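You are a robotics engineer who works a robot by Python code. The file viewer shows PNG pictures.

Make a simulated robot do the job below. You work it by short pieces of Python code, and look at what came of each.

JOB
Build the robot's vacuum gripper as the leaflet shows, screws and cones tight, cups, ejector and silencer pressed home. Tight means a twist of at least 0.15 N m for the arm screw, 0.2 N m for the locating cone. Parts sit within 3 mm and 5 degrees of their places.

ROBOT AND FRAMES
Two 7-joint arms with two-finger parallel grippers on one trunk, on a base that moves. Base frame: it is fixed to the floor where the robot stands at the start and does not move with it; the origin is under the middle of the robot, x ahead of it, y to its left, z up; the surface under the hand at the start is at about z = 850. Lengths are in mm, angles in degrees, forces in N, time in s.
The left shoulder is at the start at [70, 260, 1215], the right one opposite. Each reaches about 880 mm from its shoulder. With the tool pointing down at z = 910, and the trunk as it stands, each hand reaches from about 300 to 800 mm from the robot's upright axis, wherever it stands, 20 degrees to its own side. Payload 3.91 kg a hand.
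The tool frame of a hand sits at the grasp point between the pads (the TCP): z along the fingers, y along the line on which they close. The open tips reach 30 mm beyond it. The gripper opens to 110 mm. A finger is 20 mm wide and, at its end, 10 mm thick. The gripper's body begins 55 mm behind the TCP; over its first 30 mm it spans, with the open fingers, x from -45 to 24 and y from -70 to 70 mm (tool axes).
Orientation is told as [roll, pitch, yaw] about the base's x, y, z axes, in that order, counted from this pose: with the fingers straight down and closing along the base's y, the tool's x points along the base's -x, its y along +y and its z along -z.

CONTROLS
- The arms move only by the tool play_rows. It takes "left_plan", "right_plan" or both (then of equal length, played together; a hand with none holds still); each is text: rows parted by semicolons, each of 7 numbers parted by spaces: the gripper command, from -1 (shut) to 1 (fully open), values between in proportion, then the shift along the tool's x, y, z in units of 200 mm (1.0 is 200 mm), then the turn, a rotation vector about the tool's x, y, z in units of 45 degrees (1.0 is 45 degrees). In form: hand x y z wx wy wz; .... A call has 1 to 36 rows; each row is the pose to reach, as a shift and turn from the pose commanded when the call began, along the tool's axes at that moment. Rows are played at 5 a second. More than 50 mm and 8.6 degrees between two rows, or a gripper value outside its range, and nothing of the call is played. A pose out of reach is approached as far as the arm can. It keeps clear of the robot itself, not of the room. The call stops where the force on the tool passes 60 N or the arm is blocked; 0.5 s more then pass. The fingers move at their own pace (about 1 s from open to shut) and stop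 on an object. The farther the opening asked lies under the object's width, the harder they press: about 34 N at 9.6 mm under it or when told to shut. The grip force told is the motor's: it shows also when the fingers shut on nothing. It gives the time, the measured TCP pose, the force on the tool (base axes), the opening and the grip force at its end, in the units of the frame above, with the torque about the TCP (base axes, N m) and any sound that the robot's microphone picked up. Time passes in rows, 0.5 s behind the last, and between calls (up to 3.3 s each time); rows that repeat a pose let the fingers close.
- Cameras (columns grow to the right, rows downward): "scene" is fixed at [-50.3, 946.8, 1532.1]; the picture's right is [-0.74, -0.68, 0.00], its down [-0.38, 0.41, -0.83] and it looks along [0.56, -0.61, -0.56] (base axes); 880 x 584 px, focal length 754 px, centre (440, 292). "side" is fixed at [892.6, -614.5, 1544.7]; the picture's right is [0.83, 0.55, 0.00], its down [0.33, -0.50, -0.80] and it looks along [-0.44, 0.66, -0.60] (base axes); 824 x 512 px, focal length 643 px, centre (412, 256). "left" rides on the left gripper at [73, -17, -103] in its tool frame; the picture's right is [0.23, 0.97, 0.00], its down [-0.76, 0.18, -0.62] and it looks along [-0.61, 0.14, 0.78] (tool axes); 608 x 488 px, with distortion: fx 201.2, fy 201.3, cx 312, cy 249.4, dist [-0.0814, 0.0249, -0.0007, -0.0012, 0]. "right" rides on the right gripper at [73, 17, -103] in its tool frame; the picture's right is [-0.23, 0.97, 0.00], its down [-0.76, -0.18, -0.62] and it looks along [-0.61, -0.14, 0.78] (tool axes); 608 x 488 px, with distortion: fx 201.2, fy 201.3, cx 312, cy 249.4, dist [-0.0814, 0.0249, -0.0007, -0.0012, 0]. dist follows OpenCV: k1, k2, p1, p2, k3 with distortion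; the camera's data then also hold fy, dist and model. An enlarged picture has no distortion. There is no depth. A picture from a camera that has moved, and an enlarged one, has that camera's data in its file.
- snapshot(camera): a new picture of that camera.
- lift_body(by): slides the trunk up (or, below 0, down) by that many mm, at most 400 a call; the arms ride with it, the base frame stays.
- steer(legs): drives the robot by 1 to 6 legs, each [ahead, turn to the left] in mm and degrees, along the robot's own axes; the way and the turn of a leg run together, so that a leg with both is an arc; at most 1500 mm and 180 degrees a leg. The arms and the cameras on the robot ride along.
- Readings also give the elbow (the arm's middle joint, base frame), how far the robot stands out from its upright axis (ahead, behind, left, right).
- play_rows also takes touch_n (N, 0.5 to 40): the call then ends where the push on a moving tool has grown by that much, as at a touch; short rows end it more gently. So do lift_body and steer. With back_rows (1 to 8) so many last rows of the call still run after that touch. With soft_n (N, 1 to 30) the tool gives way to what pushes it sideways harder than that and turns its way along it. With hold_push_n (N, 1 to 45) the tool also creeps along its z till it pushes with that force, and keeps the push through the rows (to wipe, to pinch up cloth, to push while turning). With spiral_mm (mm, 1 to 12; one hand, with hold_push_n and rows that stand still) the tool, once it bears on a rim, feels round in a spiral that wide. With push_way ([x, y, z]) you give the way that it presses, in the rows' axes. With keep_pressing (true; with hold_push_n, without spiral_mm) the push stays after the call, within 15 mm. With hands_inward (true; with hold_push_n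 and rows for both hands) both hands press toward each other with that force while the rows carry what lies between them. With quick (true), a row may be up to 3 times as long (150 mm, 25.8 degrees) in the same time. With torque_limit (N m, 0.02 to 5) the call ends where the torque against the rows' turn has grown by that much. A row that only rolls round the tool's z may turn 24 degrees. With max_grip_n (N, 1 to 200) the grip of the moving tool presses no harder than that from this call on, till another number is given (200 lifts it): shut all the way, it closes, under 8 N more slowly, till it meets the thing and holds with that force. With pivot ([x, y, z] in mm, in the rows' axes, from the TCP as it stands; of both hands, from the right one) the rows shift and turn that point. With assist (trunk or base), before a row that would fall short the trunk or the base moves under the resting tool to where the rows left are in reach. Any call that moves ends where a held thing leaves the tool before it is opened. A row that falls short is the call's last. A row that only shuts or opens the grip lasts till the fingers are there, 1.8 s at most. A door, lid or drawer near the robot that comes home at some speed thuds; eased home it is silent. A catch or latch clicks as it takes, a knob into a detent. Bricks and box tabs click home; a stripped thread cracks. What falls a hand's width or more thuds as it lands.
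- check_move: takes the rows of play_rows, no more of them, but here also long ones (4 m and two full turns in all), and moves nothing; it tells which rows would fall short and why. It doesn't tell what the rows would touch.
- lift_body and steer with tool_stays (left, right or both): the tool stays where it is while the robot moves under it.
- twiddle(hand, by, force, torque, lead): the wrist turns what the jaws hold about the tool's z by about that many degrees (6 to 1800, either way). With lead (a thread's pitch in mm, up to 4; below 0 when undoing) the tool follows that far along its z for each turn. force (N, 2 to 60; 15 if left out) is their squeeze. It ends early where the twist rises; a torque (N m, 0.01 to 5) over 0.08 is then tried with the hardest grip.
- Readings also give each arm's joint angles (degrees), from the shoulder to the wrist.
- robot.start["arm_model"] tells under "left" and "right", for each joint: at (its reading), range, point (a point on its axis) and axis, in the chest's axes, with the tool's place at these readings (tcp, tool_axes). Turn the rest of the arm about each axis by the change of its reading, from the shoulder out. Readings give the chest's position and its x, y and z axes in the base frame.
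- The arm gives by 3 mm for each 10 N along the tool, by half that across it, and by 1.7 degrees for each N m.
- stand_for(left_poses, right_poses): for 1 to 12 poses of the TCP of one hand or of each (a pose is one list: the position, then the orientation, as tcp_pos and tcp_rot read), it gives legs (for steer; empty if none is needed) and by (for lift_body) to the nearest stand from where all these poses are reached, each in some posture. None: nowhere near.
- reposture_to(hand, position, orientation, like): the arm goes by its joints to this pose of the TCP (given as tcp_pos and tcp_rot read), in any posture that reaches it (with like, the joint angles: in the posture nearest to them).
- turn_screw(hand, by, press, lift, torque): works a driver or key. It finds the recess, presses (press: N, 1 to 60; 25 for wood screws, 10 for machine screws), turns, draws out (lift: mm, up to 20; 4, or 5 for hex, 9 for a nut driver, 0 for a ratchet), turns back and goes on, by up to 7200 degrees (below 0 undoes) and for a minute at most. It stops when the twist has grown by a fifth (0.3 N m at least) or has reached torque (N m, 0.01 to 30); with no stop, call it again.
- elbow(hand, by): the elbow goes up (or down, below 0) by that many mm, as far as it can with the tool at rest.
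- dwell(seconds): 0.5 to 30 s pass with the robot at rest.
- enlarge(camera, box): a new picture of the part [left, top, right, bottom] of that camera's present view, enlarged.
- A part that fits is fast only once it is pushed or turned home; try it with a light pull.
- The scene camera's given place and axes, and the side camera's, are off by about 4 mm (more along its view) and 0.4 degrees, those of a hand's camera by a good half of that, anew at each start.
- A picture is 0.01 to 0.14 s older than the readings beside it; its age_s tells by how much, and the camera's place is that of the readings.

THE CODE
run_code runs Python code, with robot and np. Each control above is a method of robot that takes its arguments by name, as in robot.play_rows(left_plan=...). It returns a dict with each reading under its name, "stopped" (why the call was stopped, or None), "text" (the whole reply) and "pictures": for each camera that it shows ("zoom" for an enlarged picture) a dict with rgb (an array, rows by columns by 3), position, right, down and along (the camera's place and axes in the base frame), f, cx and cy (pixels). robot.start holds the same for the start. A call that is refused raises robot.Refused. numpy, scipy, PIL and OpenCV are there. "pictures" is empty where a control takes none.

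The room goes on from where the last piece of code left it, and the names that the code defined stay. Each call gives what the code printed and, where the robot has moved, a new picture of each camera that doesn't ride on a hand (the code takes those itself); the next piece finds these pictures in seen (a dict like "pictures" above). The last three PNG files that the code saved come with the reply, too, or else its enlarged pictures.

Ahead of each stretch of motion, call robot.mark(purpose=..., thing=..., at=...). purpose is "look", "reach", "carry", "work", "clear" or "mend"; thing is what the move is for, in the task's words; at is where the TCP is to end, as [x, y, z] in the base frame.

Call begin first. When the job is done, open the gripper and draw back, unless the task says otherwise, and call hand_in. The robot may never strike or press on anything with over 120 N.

Request:
begin()

```text
The code runs in /workdir/runs/start0.
time_s: 0.0
left_tcp_pos: [568.4, 278.7, 1132.5]
left_tcp_rot: [0.0, 0.1, 0.1]
left_contact_force: [0.4, 0.4, -0.3]
left_wrist_torque: [0.03, 0.03, -0.01]
left_opening: 109.8
left_gripper_force: 0.2
left_joint angles: [125.1, 27.7, -118.9, 86.5, -81.3, 31.2, 143.3]
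left_elbow: [365.3, 411.8, 1402.5]
right_tcp_pos: [348.1, -169.3, 1194.4]
right_tcp_rot: [0.2, -0.1, 0.0]
right_contact_force: [0.3, 0.1, -0.5]
right_wrist_torque: [0.02, 0.01, 0.01]
right_opening: 110.0
right_gripper_force: 0.0
right_joint angles: [137.7, 29.4, -94.3, 133.0, -73.0, 43.0, -161.2]
right_elbow: [301.2, -416.8, 1467.8]
trunk travel left (down, up): [-725.0, 215.0]
robot x, y, heading: [1.1, -1.8, -0.0]
stands out: [622.0, 284.0, 494.0, 483.0]
chest position: [-0.5, 0.1, 1214.2]
chest axes: [[1.0, 0.0, -0.0002], [0.0, 1.0, 0.0], [0.0002, 0.0, 1.0]]
at 0 s; pictures: scene, side
```

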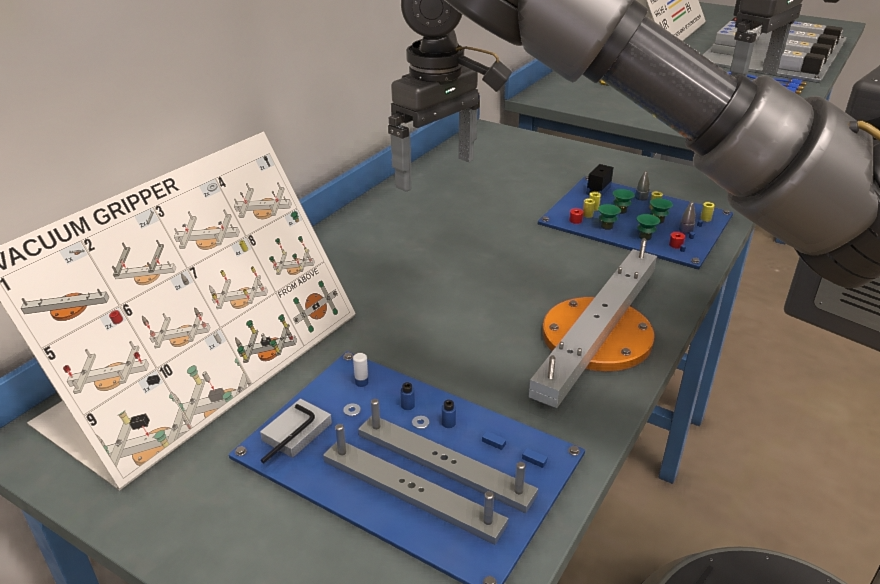

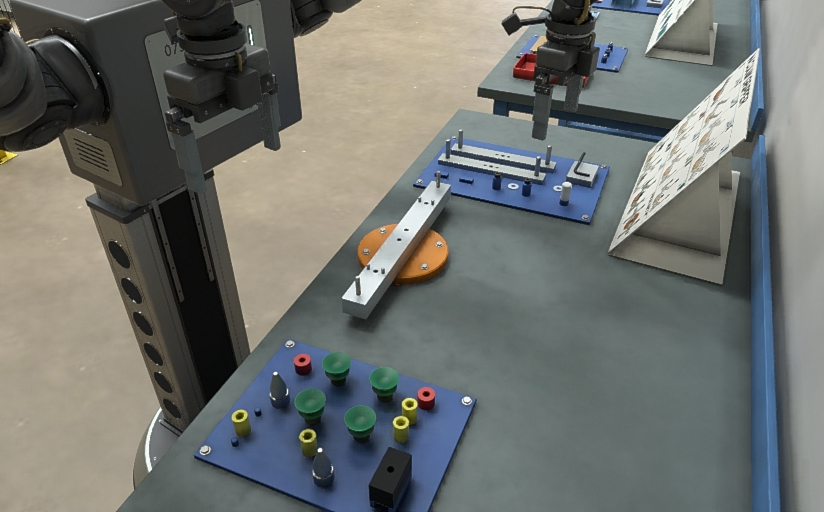

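```python
from PIL import Image
import os
print(robot.start.keys())
print(robot.start['arm_model'])
def save(p,name):
    Image.fromarray(p['rgb']).save(name)
def zoom(cam,box,name):
    r=robot.enlarge(camera=cam,box=box)
    p=r['pictures']['zoom']
    save(p,name)
    return p
p=zoom('scene',[0,120,360,490],'a.png')
print(p['rgb'].shape, {k:v for k,v in p.items() if k!='rgb'})
```

```text
dict_keys(['stopped', 'text', 'time_s', 'left_tcp_pos', 'left_tcp_rot', 'left_contact_force', 'left_wrist_torque', 'left_opening', 'left_gripper_force', 'left_joint angles', 'left_elbow', 'right_tcp_pos', 'right_tcp_rot', 'right_contact_force', 'right_wrist_torque', 'right_opening', 'right_gripper_force', 'right_joint angles', 'right_elbow', 'trunk travel left (down, up)', 'robot x, y, heading', 'stands out', 'chest position', 'chest axes', 'pictures', 'arm_model'])
{'left': {'at': [125.12, 27.71, -118.88, 86.54, -81.31, 31.25, 143.32], 'range': [[-66.0, 170.0], [-23.0, 147.0], [-147.0, 147.0], [2.0, 144.0], [-84.0, 84.0], [-115.0, 115.0], [-172.0, 172.0]], 'point': [[69.8, 187.8, 0.1], [69.8, 260.1, 0.1], [152.0, 312.9, 57.9], [362.7, 412.0, 187.9], [535.6, 254.8, 173.9], [567.8, 278.8, 107.6], [567.8, 278.8, 52.6]], 'axis': [[0.0, -1.0, 0.0], [-0.5755, 0.0, 0.8178], [-0.724, -0.465, -0.5095], [0.3203, 0.4276, -0.8453], [-0.6859, -0.5109, -0.5182], [-0.5976, 0.8018, 0.0005], [0.0007, 0.0, 1.0]], 'slides': [False, False, False, False, False, False, False], 'tcp': [567.7, 278.8, -82.4], 'tool_axes': [[-1.0, -0.0003, 0.0007], [-0.0003, 1.0, 0.0], [-0.0007, 0.0, -1.0]]}, 'right': {'at': [137.73, 29.37, -94.3, 133.04, -72.97, 43.03, -161.18], 'range': [[-66.0, 170.0], [-23.0, 147.0], [-147.0, 147.0], [2.0, 144.0], [-84.0, 84.0], [-115.0, 115.0], [-172.0, 172.0]], 'point': [[69.8, -187.8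, 0.1], [69.8, -260.2, 0.1], [136.3, -315.9, 73.3], [303.5, -418.8, 253.8], [297.3, -186.5, 225.7], [347.4, -169.3, 169.2], [347.5, -169.2, 114.2]], 'axis': [[0.0, -1.0, 0.0], [0.7401, 0.0, -0.6725], [0.586, -0.4905, 0.645], [-0.7133, 0.0653, 0.6978], [0.6907, 0.2345, 0.6841], [-0.3227, 0.9465, 0.0013], [0.0018, 0.002, -1.0]], 'slides': [False, False, False, False, False, False, False], 'tcp': [347.8, -168.9, -20.8], 'tool_axes': [[-1.0, -0.0001, -0.0018], [-0.0001, 1.0, 0.002], [0.0018, 0.002, -1.0]]}}
(584, 880, 3) {'position': array([ -50.3,  946.8, 1532.1]), 'right': array([-0.736, -0.677,  0.   ]), 'down': array([-0.3804,  0.4135, -0.8272]), 'along': array([ 0.56  , -0.6088, -0.5619]), 'f': 1189.4, 'cx': 694.5, 'cy': 271.5, 'age_s': 0.033}
at 0 s; pictures: a.png
```

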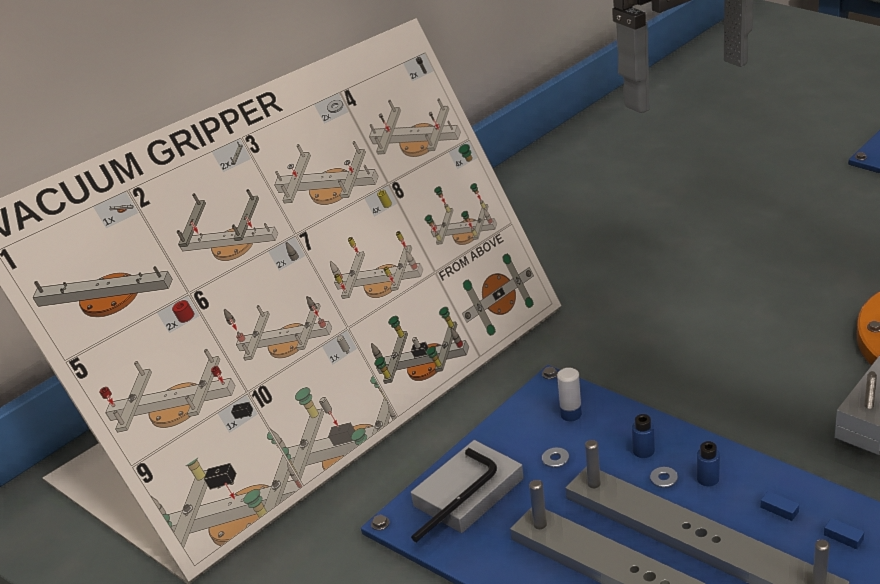

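```python
p=zoom('scene',[0,205,180,325],'a.png')
p=zoom('scene',[150,140,330,260],'b.png')
p=zoom('scene',[40,290,220,410],'c.png')
```

```text
at 0 s; pictures: a.png, b.png, c.png
```

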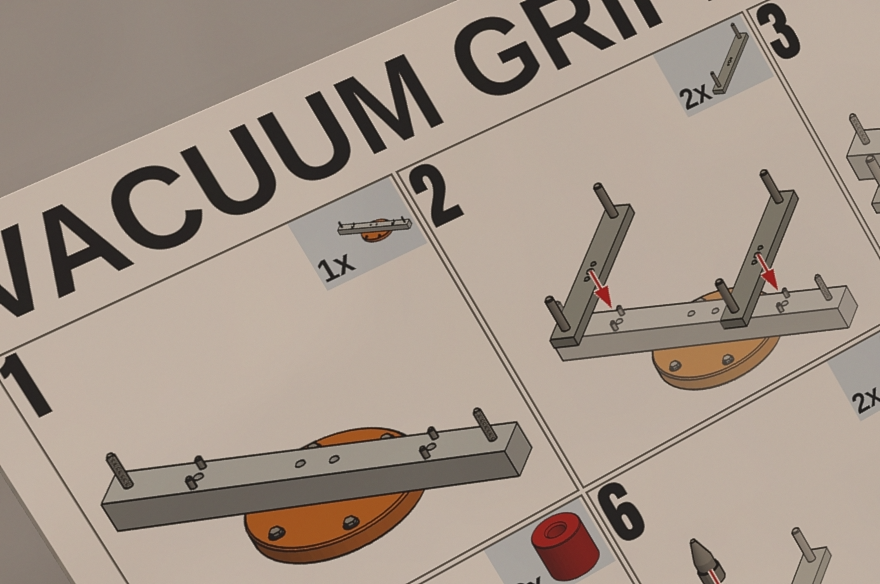

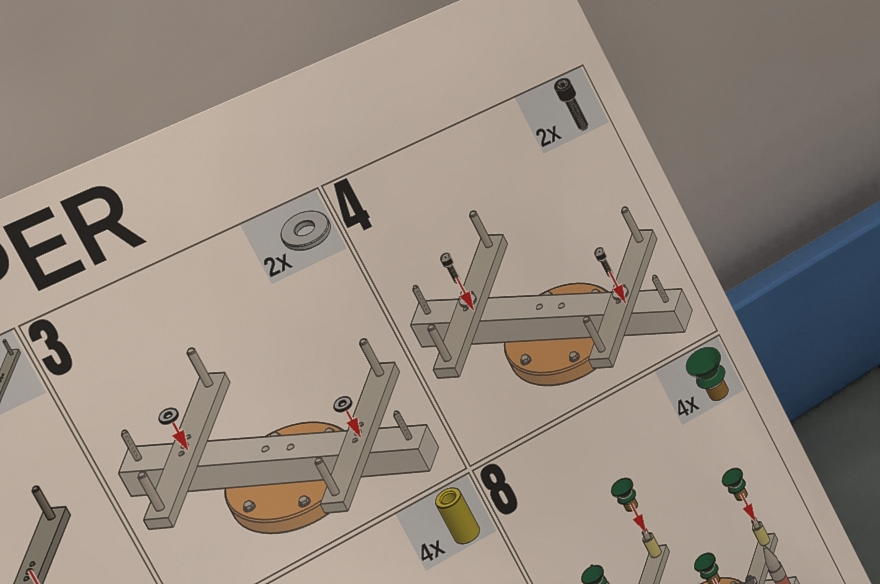

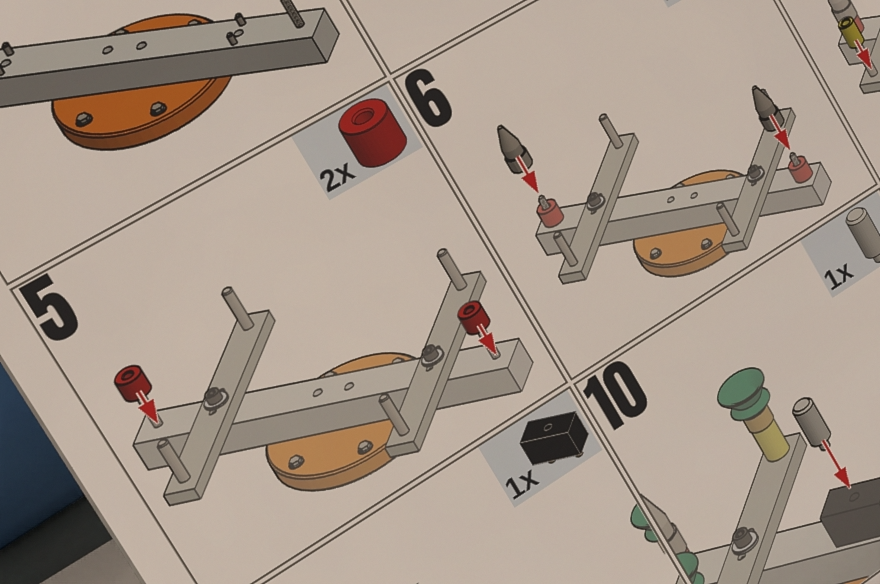

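```python
p=zoom('scene',[70,360,250,490],'a.png')
p=zoom('scene',[210,270,360,380],'b.png')
p=zoom('scene',[190,200,340,310],'c.png')
```

```text
at 0 s; pictures: a.png, b.png, c.png
```

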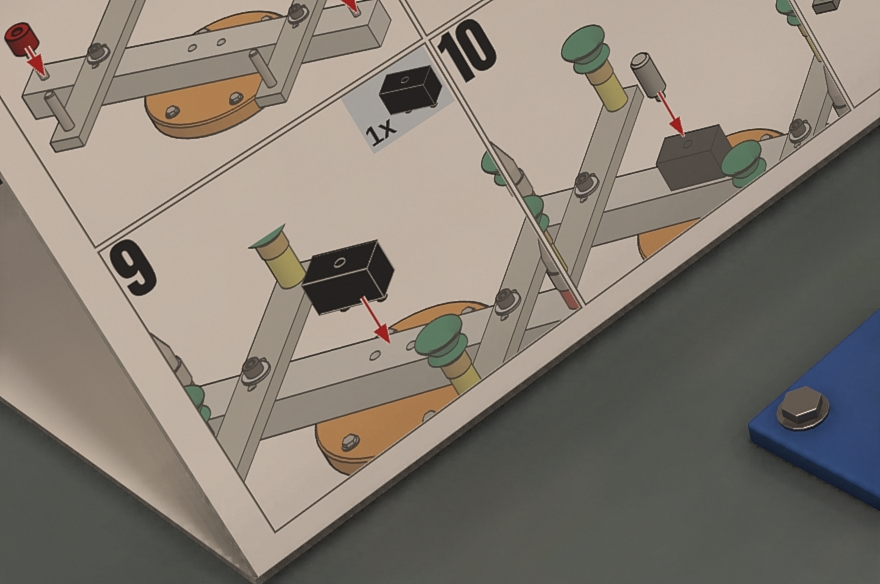

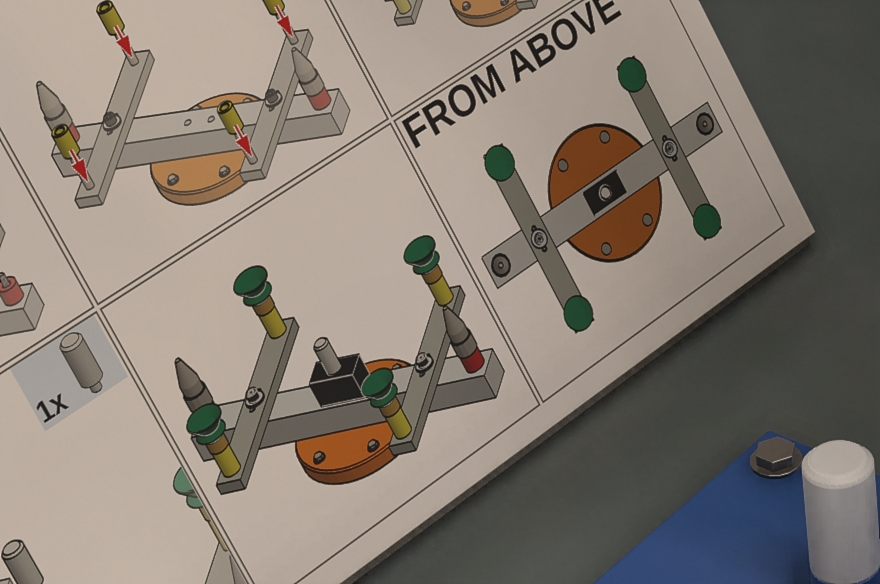

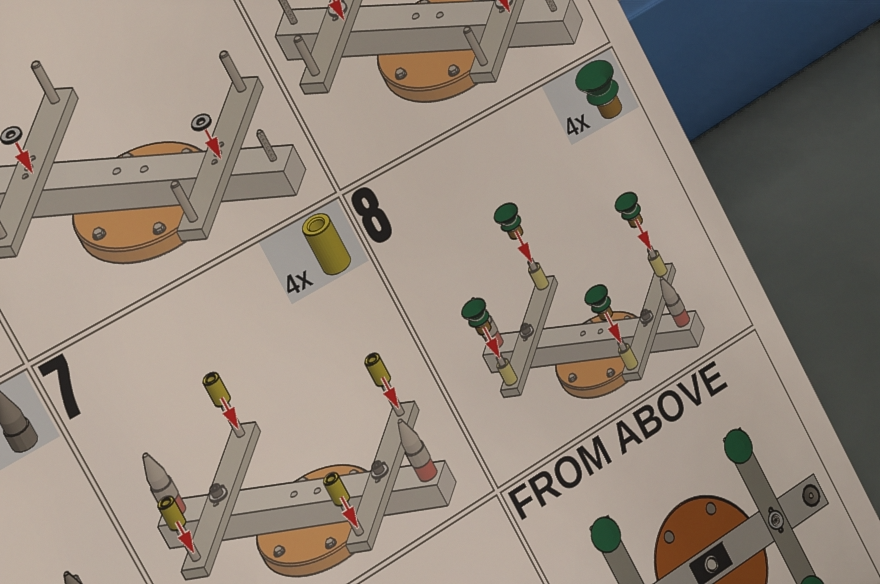

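```python
p=zoom('scene',[220,340,420,480],'a.png')
p=zoom('scene',[390,370,600,584],'b.png')
p=zoom('scene',[530,150,740,290],'c.png')
```

```text
at 0 s; pictures: a.png, b.png, c.png
```

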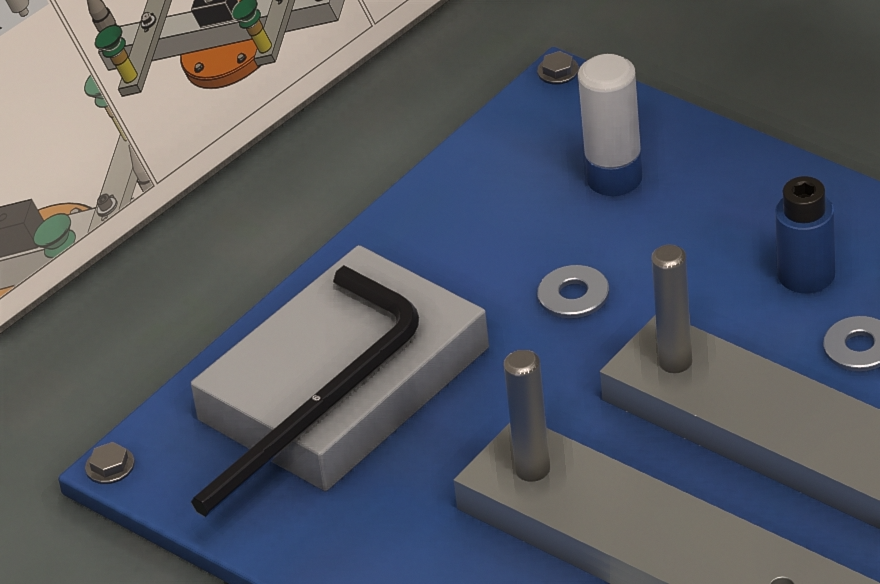

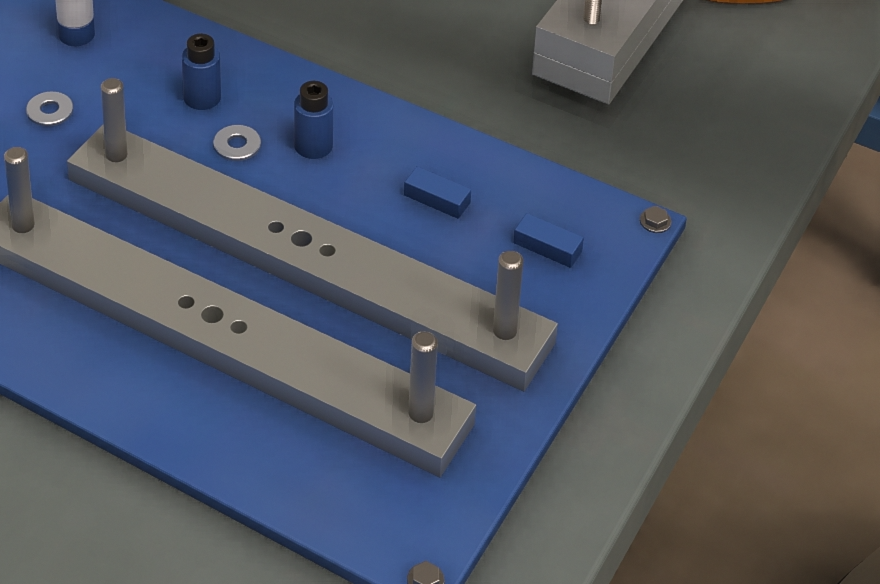

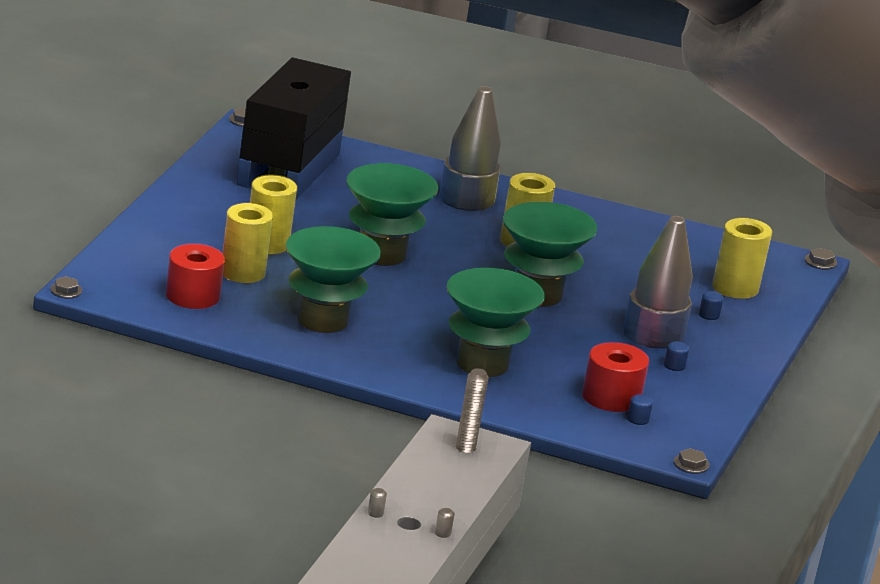

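```python
p=zoom('side',[190,330,480,512],'a.png')
p=zoom('side',[410,115,620,235],'b.png')
p=zoom('side',[290,160,520,330],'c.png')
```

```text
at 0 s; pictures: a.png, b.png, c.png
```

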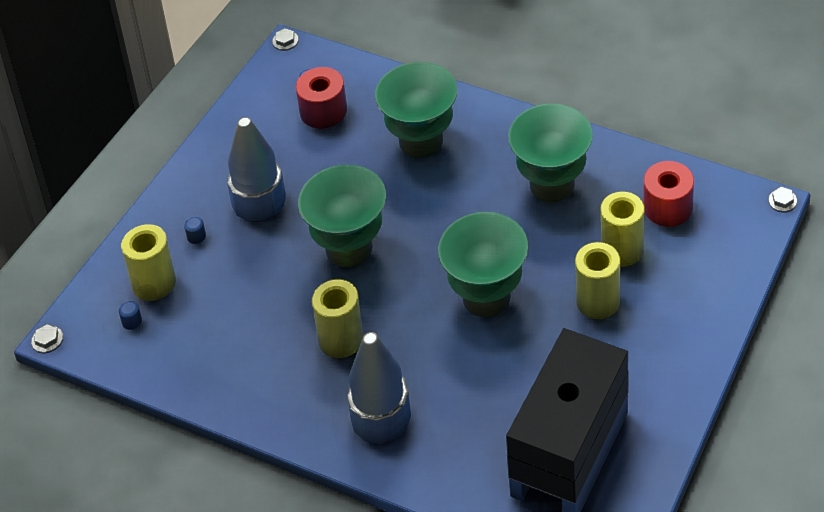

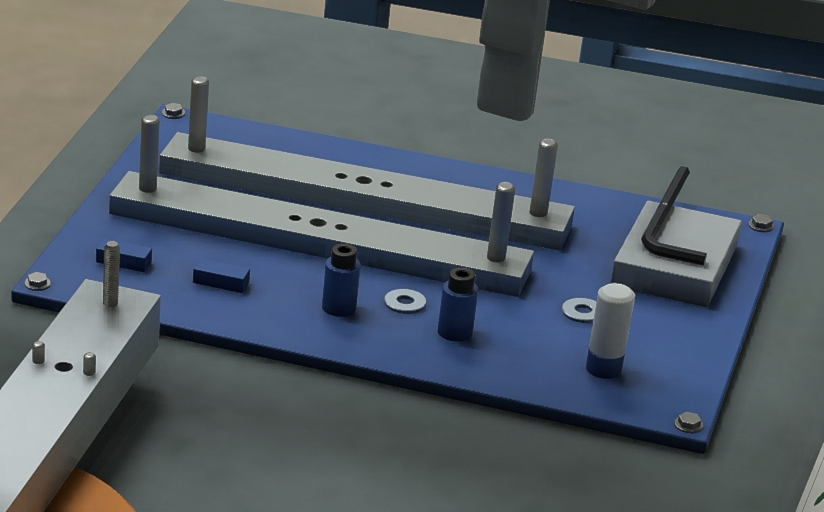

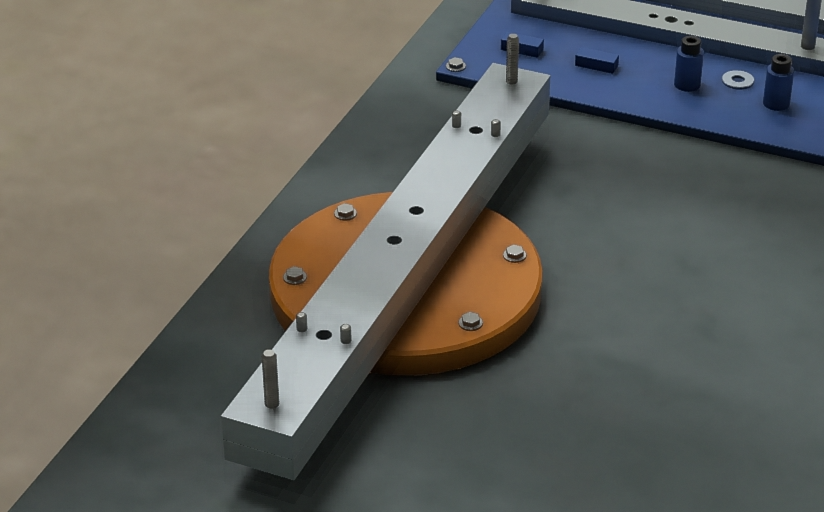

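```python
for c,n in (('left','a.png'),('right','b.png')):
    r=robot.snapshot(camera=c); p=r['pictures'][c]; save(p,n); print({k:v for k,v in p.items() if k!='rgb'})
p=zoom('scene',[480,230,720,420],'c.png')
```

```text
{'position': array([ 495.1,  260.2, 1235.1]), 'right': array([-2.280e-01,  9.737e-01, -4.000e-04]), 'down': array([0.7621, 0.1787, 0.6223]), 'along': array([ 0.606 ,  0.1416, -0.7828]), 'f': 201.2, 'cx': 312.0, 'cy': 249.4, 'fy': 201.3, 'dist': array([-0.0814,  0.0249, -0.0007, -0.0012,  0.    ]), 'model': 'radial', 'age_s': 0.034}
{'position': array([ 274.8, -151.6, 1295.5]), 'right': array([0.2267, 0.974 , 0.003 ]), 'down': array([ 0.7609, -0.179 ,  0.6236]), 'along': array([ 0.6079, -0.1391, -0.7817]), 'f': 201.2, 'cx': 312.0, 'cy': 249.4, 'fy': 201.3, 'dist': array([-0.0814,  0.0249, -0.0007, -0.0012,  0.    ]), 'model': 'radial', 'age_s': 0.024}
at 0 s; pictures: a.png, b.png, c.png
```

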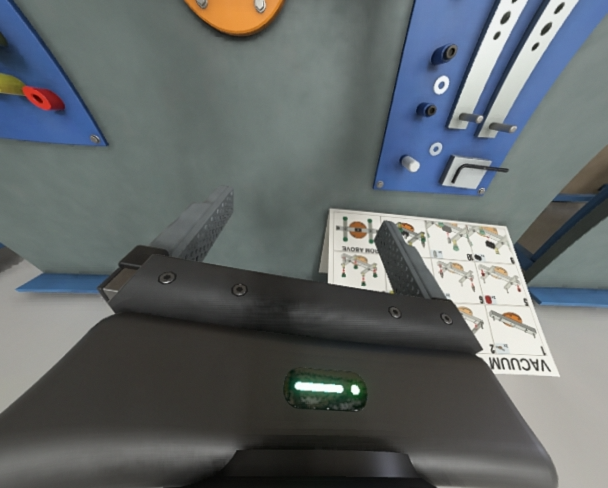

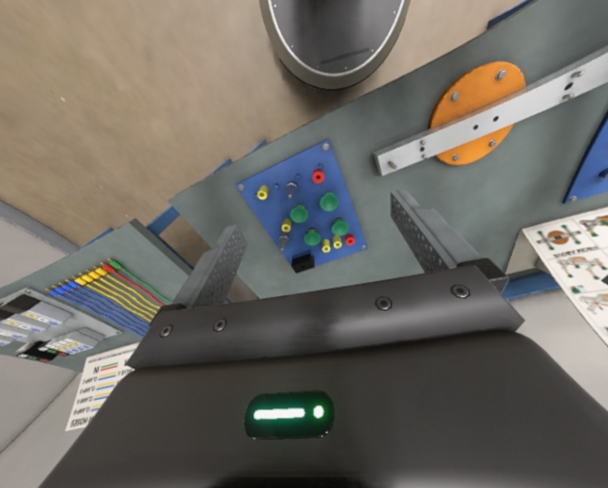

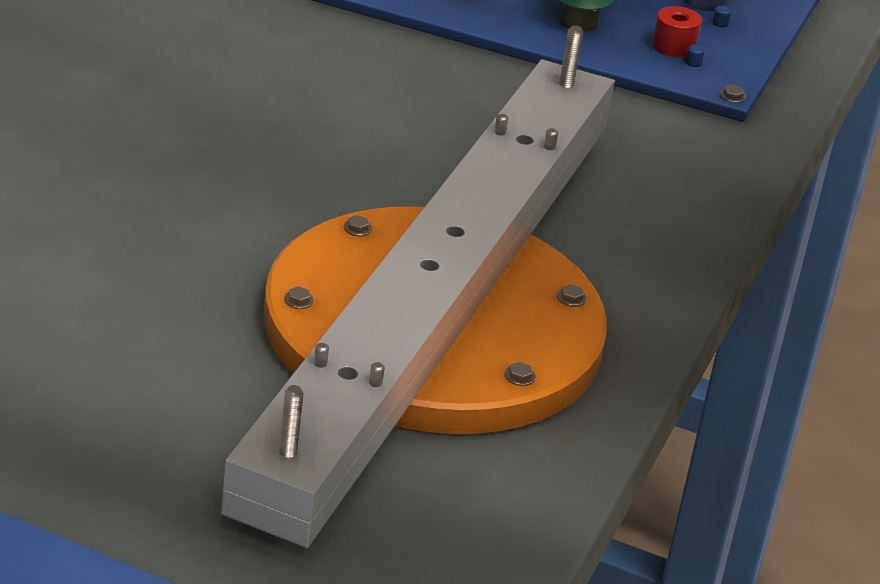

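```python
import cv2, json, pickle
from scipy.spatial.transform import Rotation as Rot
from scipy.optimize import least_squares
np.set_printoptions(precision=2,suppress=True,linewidth=150)
r=robot.snapshot(camera='left'); print({k:v for k,v in r.items() if k!='pictures'})
r=robot.check_move(left_plan='1 0 0 0 0 0 0'); print({k:v for k,v in r.items() if k!='pictures'})
for c,p in robot.start['pictures'].items(): print(c,{k:(v.tolist() if hasattr(v,'tolist') else v) for k,v in p.items() if k!='rgb'})
print([m for m in dir(robot) if not m.startswith('_')])
print(robot.start['left_tcp_pos'],robot.start['left_tcp_rot'])
print(os.listdir('.'))
```

```text
{'stopped': None, 'text': 'taken', 'taken': ''}
{'stopped': None, 'text': 'every row is in reach', 'every row is in reach': ''}
scene {'position': [-50.3, 946.8, 1532.1], 'right': [-0.736, -0.677, 0.0], 'down': [-0.3804, 0.4135, -0.8272], 'along': [0.56, -0.6088, -0.5619], 'f': 753.6, 'cx': 440.0, 'cy': 292.0, 'age_s': 0.033}
right {'position': [274.8, -151.6, 1295.5], 'right': [0.2267, 0.974, 0.003], 'down': [0.7609, -0.179, 0.6236], 'along': [0.6079, -0.1391, -0.7817], 'f': 201.2, 'cx': 312.0, 'cy': 249.4, 'fy': 201.3, 'dist': [-0.0814, 0.0249, -0.0007, -0.0012, 0.0], 'model': 'radial', 'age_s': 0.024}
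left {'position': [495.1, 260.2, 1235.1], 'right': [-0.228, 0.9737, -0.0004], 'down': [0.7621, 0.1787, 0.6223], 'along': [0.606, 0.1416, -0.7828], 'f': 201.2, 'cx': 312.0, 'cy': 249.4, 'fy': 201.3, 'dist': [-0.0814, 0.0249, -0.0007, -0.0012, 0.0], 'model': 'radial', 'age_s': 0.034}
side {'position': [892.6, -614.5, 1544.7], 'right': [0.8329, 0.5534, 0.0], 'down': [0.3343, -0.5031, -0.7969], 'along': [-0.441, 0.6638, -0.6041], 'f': 642.8, 'cx': 412.0, 'cy': 256.0, 'age_s': 0.045}
['Refused', 'start']
[568.4, 278.7, 1132.5] [0.0, 0.1, 0.1]
['now.json', '.link', '.new', 'a.png', '.mark', 'c.png', '.shown', 'printed.txt', 'pics', 'b.png']
at 0 s; pictures: scene, side
```

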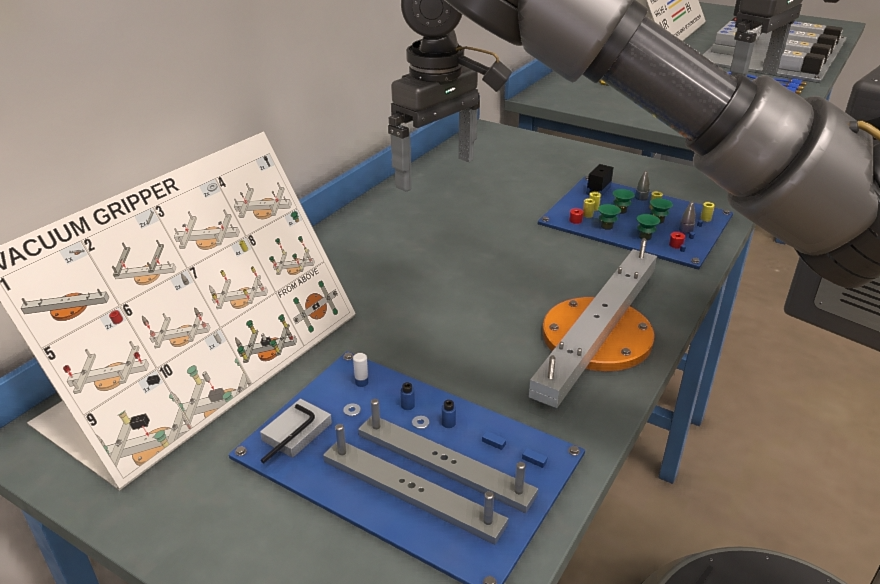

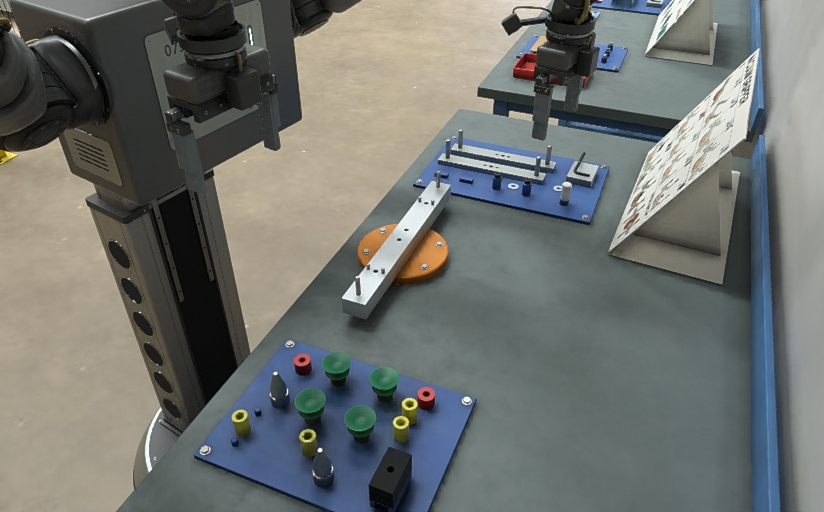

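```python
P={}
def Z(cam,box,key,name=None):
    r=robot.enlarge(camera=cam,box=[float(b) for b in box]); p=dict(r['pictures']['zoom']); p['cam']=cam; P[key]=p
    if name: save(p,name)
    return p
def axes(p): return np.array([p['right'],p['down'],p['along']],float)
def ray(p,u,v):
    if 'dist' in p and p.get('dist') is not None:
        K=np.array([[p['f'],0,p['cx']],[0,p.get('fy',p['f']),p['cy']],[0,0,1]])
        xy=cv2.undistortPointsIter(np.array([[[u,v]]],float),K,np.array(p['dist']),None,None,(3,100,1e-9))[0,0]
    else: xy=[(u-p['cx'])/p['f'],(v-p['cy'])/p.get('fy',p['f'])]
    d=np.array([xy[0],xy[1],1])@axes(p); return np.array(p['position'],float),d/np.linalg.norm(d)
def tri(obs):
    A=np.zeros((3,3));b=np.zeros(3);rs=[ray(P[k],u,v) for k,u,v in obs]
    for o,d in rs:
        M=np.eye(3)-np.outer(d,d);A+=M;b+=M@o
    X=np.linalg.solve(A,b)
    return X,[np.linalg.norm((np.eye(3)-np.outer(d,d))@(X-o)) for o,d in rs]
Z('scene',[220,340,420,480],'s1');Z('scene',[390,370,600,584],'s2');Z('scene',[530,150,740,290],'s3');Z('scene',[480,230,720,420],'s4')
Z('side',[190,330,480,512],'d1');Z('side',[410,115,620,235],'d2');Z('side',[290,160,520,330],'d3')
OB={
'holeL':[('s4',348,373),('d3',476,130)],
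'holeR':[('s4',525,140),('d3',324,335)],
'ejL':[('s4',429.5,265.5),('d3',416.5,210.5)],
'ejR':[('s4',455.5,231.5),('d3',394.5,240)],
'studL':[('s4',294,389),('d3',513,36)],
'studR':[('s4',575,29),('d3',269.5,353)],
'armA_c':[('s2',301.5,238),('d2',318,222)],
'armB_c':[('s2',212,314),('d2',364,180)],
'armA_p0':[('s2',510,258),('d2',149.5,119)],
'armA_p1':[('s2',112,85),('d2',505,187)],
'armB_p0':[('s2',424.5,339),('d2',200,80)],
'armB_p1':[('s2',16,154),('d2',547.5,143)],
'wash1':[('s2',237,141),('d2',405,299)],
'wash2':[('s2',49.5,107),('d2',583,308)],
'screw1':[('s2',313.5,90),('d2',344,249)],
'screw2':[('s2',200.5,42),('d2',462,274)],
'sil':[('s1',607,71),('d2',616,293)],
'red1':[('s3',618,357),('d1',320,83)],
'red2':[('s3',197,257),('d1',668,180)],
'cone1':[('s3',678,219),('d1',244.5,122)],
'cone2':[('s3',485.5,90),('d1',370,338)],
'yel1':[('s3',748,229),('d1',145,241)],
'yel2':[('s3',531.5,184),('d1',335,297)],
'yel3':[('s3',274,186),('d1',597.5,259)],
'yel4':[('s3',249,214),('d1',622.5,208)],
'cup1':[('s3',495,290),('d1',416,92)],
'cup2':[('s3',333,246),('d1',550,135)],
'cup3':[('s3',550,222),('d1',342,199)],
'cup4':[('s3',392,183),('d1',483,247)],
'ej':[('s3',299,86),('d1',568,392)],
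'boltR1':[('s3',691,457),('d1',285,37)],
'boltR2':[('s3',66,284),('d1',783,197)],
'boltR3':[('s3',821,255),('d1',47,336)],
'boltL1':[('s2',656,215),('d2',37,278)],
'boltL2':[('s1',557,62),('d2',689,418)],
'boltL3':[('s1',109,456),('d2',762,219)],
}
X0={}
for k,o in OB.items():
    X,e=tri(o);X0[k]=X;print(k,X,np.round(e,2))
```

```text
holeL [354.9  246.21 899.19] [1.87 1.87]
holeR [396.7   29.68 898.8 ] [1.83 1.83]
ejL [372.81 153.81 898.89] [1.9 1.9]
ejR [378.84 122.25 898.99] [1.82 1.82]
studL [343.28 307.22 933.02] [2.01 2.01]
studR [408.83 -30.85 932.63] [2.06 2.06]
armA_c [367.85 482.22 871.52] [1.81 1.81]
armB_c [366.65 538.72 871.43] [1.79 1.79]
armA_p0 [271.89 463.09 913.99] [2.34 2.34]
armA_p1 [463.81 501.24 913.29] [1.84 1.84]
armB_p0 [270.86 518.64 914.29] [1.96 1.96]
armB_p1 [462.21 558.47 913.54] [1.84 1.84]
wash1 [436.65 450.98 861.71] [1.83 1.83]
wash2 [517.64 494.55 861.57] [1.72 1.72]
screw1 [410.09 427.76 894.25] [1.91 1.91]
screw2 [471.17 439.03 893.89] [1.79 1.79]
sil [548.54 448.92 903.52] [1.72 1.72]
red1 [ 413.77 -169.92  878.99] [2.23 2.23]
red2 [ 592.58 -125.2   878.25] [2.13 2.13]
cone1 [ 426.56 -232.22  914.92] [1.74 1.74]
cone2 [ 551.79 -290.91  914.38] [1.85 1.85]
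yel1 [ 419.67 -294.32  888.81] [1.84 1.84]
yel2 [ 511.39 -269.62  888.41] [2.16 2.16]
yel3 [ 595.45 -188.68  888.39] [2.06 2.06]
yel4 [ 588.63 -158.21  888.24] [2.11 2.11]
cup1 [ 467.92 -159.02  894.77] [2.05 2.05]
cup2 [ 538.67 -145.62  895.23] [2.03 2.03]
cup3 [ 481.67 -229.97  894.85] [1.91 1.91]
cup4 [ 552.07 -215.8   894.8 ] [1.99 1.99]
ej [ 629.65 -259.75  902.22] [2.06 2.06]
boltR1 [ 364.43 -144.12  862.61] [2.27 2.27]
boltR2 [637.   -91.26 861.85] [2.13 2.13]
boltR3 [ 403.07 -343.62  862.68] [1.92 1.92]
boltL1 [266.63 359.5  863.32] [2.15 2.15]
boltL2 [602.98 424.98 862.96] [1.94 1.94]
boltL3 [562.53 633.87 863.44] [1.58 1.58]
at 0 s; pictures: 025_zoom.png, 026_zoom.png, 027_zoom.png
```

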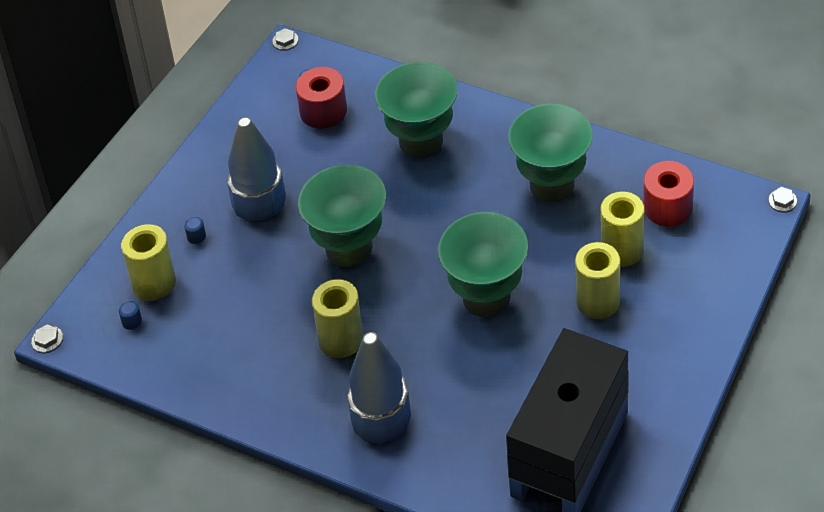

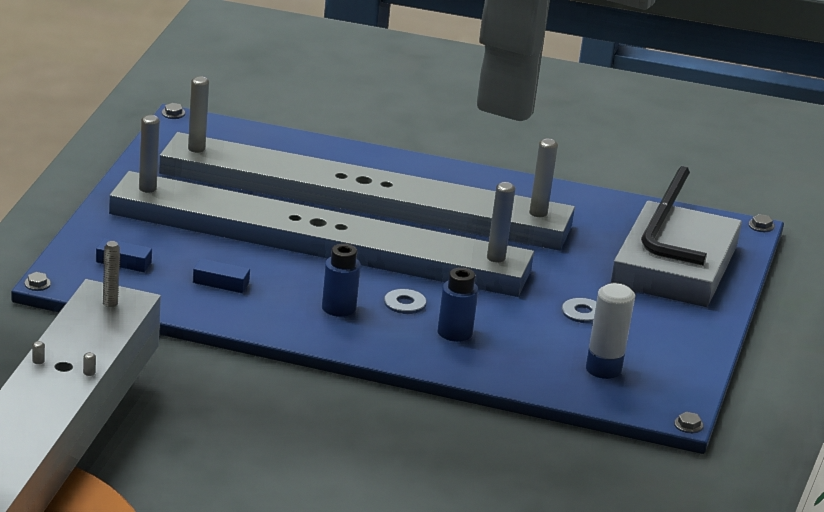

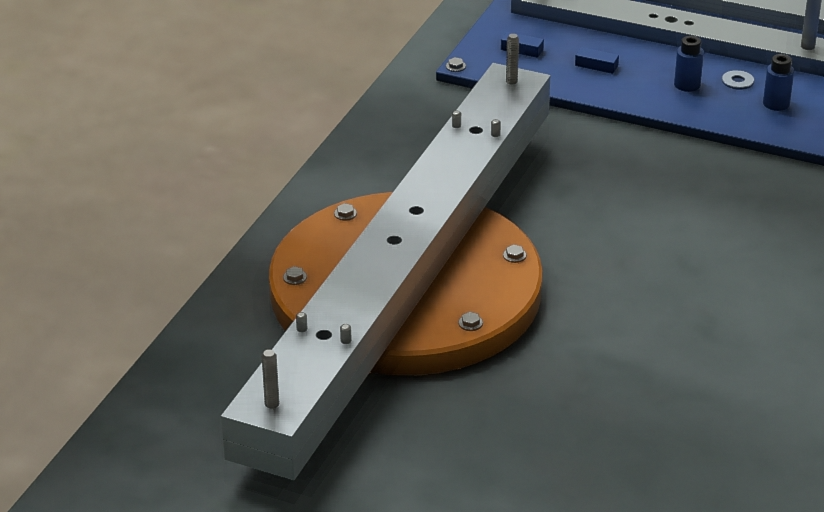

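```python
p=Z('right',[370,40,608,200],'r1','a.png');print({k:v for k,v in p.items() if k!='rgb'},p['rgb'].shape)
p=Z('right',[230,135,380,280],'r2','b.png');print({k:v for k,v in p.items() if k!='rgb'})
p=Z('left',[370,0,608,200],'l1','c.png');print({k:v for k,v in p.items() if k!='rgb'})
```

```text
{'position': array([ 274.8, -151.6, 1295.5]), 'right': array([0.23, 0.97, 0.  ]), 'down': array([ 0.76, -0.18,  0.62]), 'along': array([ 0.61, -0.14, -0.78]), 'f': 481.5, 'cx': -140.7, 'cy': 570.0, 'age_s': 0.024, 'cam': 'right'} (486, 608, 3)
{'position': array([ 274.8, -151.6, 1295.5]), 'right': array([0.23, 0.97, 0.  ]), 'down': array([ 0.76, -0.18,  0.62]), 'along': array([ 0.61, -0.14, -0.78]), 'f': 655.4, 'cx': 327.3, 'cy': 385.3, 'age_s': 0.024, 'cam': 'right'}
{'position': array([ 495.1,  260.2, 1235.1]), 'right': array([-0.23,  0.97, -0.  ]), 'down': array([0.76, 0.18, 0.62]), 'along': array([ 0.61,  0.14, -0.78]), 'f': 452.8, 'cx': -114.2, 'cy': 598.8, 'age_s': 0.034, 'cam': 'left'}
at 0 s; pictures: a.png, b.png, c.png
```

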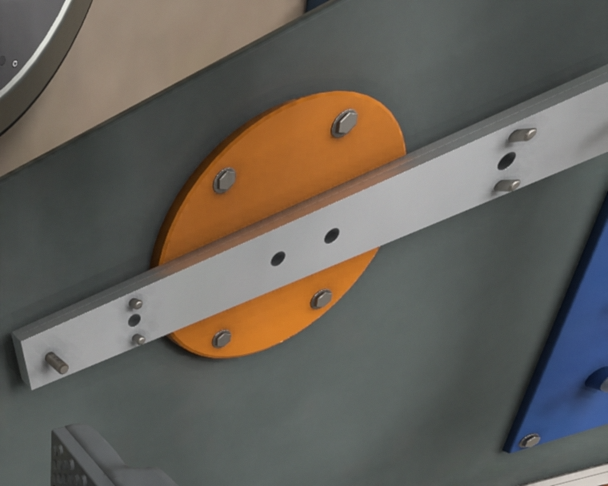

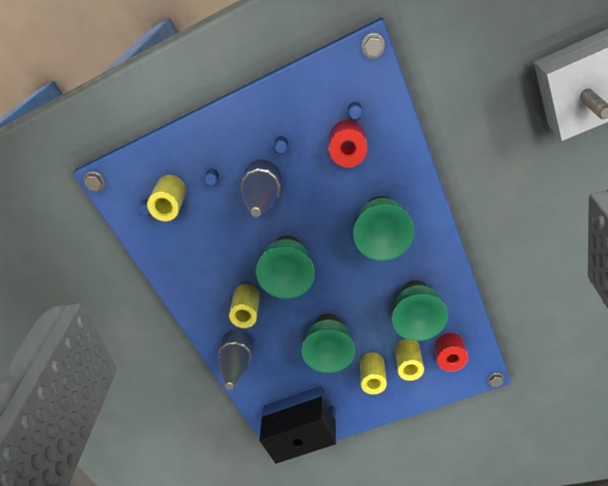

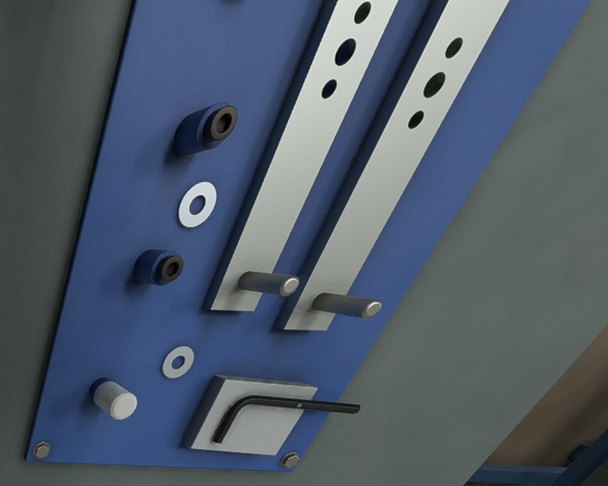

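```python
Z('scene',[370,105,517,203],'sf','a.png')
Z('side',[150,100,300,210],'df_r','b.png')
Z('side',[490,65,627,150],'df_l','c.png')
```

```text
at 0 s; pictures: a.png, b.png, c.png
```

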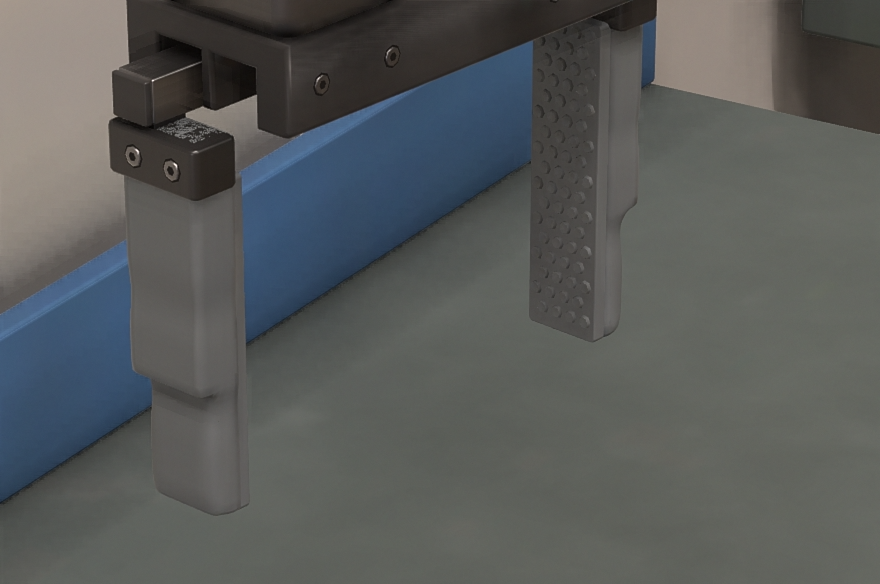

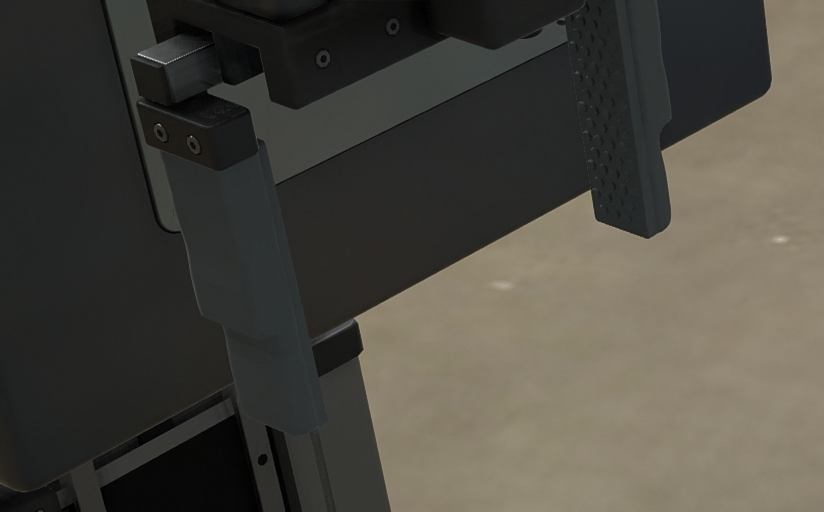

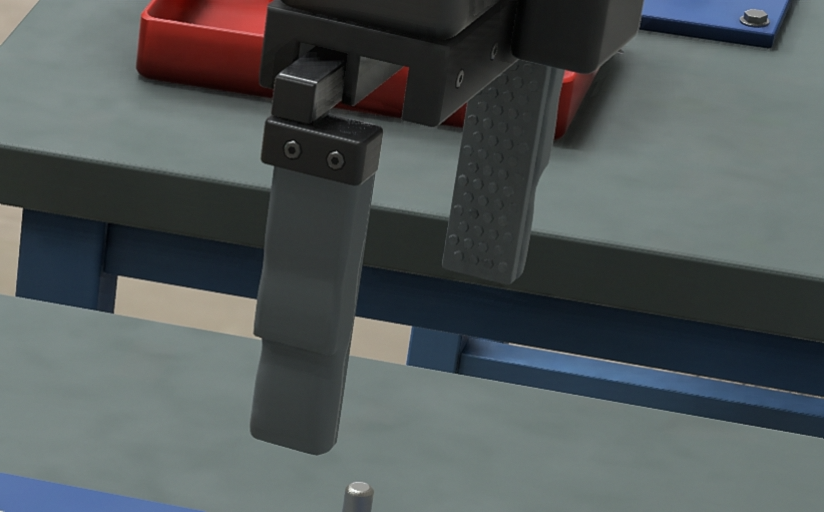

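```python
Z('left',[150,170,270,270],'lf0','a.png')
Z('left',[350,205,470,305],'lf1','b.png')
Z('left',[0,0,300,160],'l2','c.png')
```

```text
at 0 s; pictures: a.png, b.png, c.png
```

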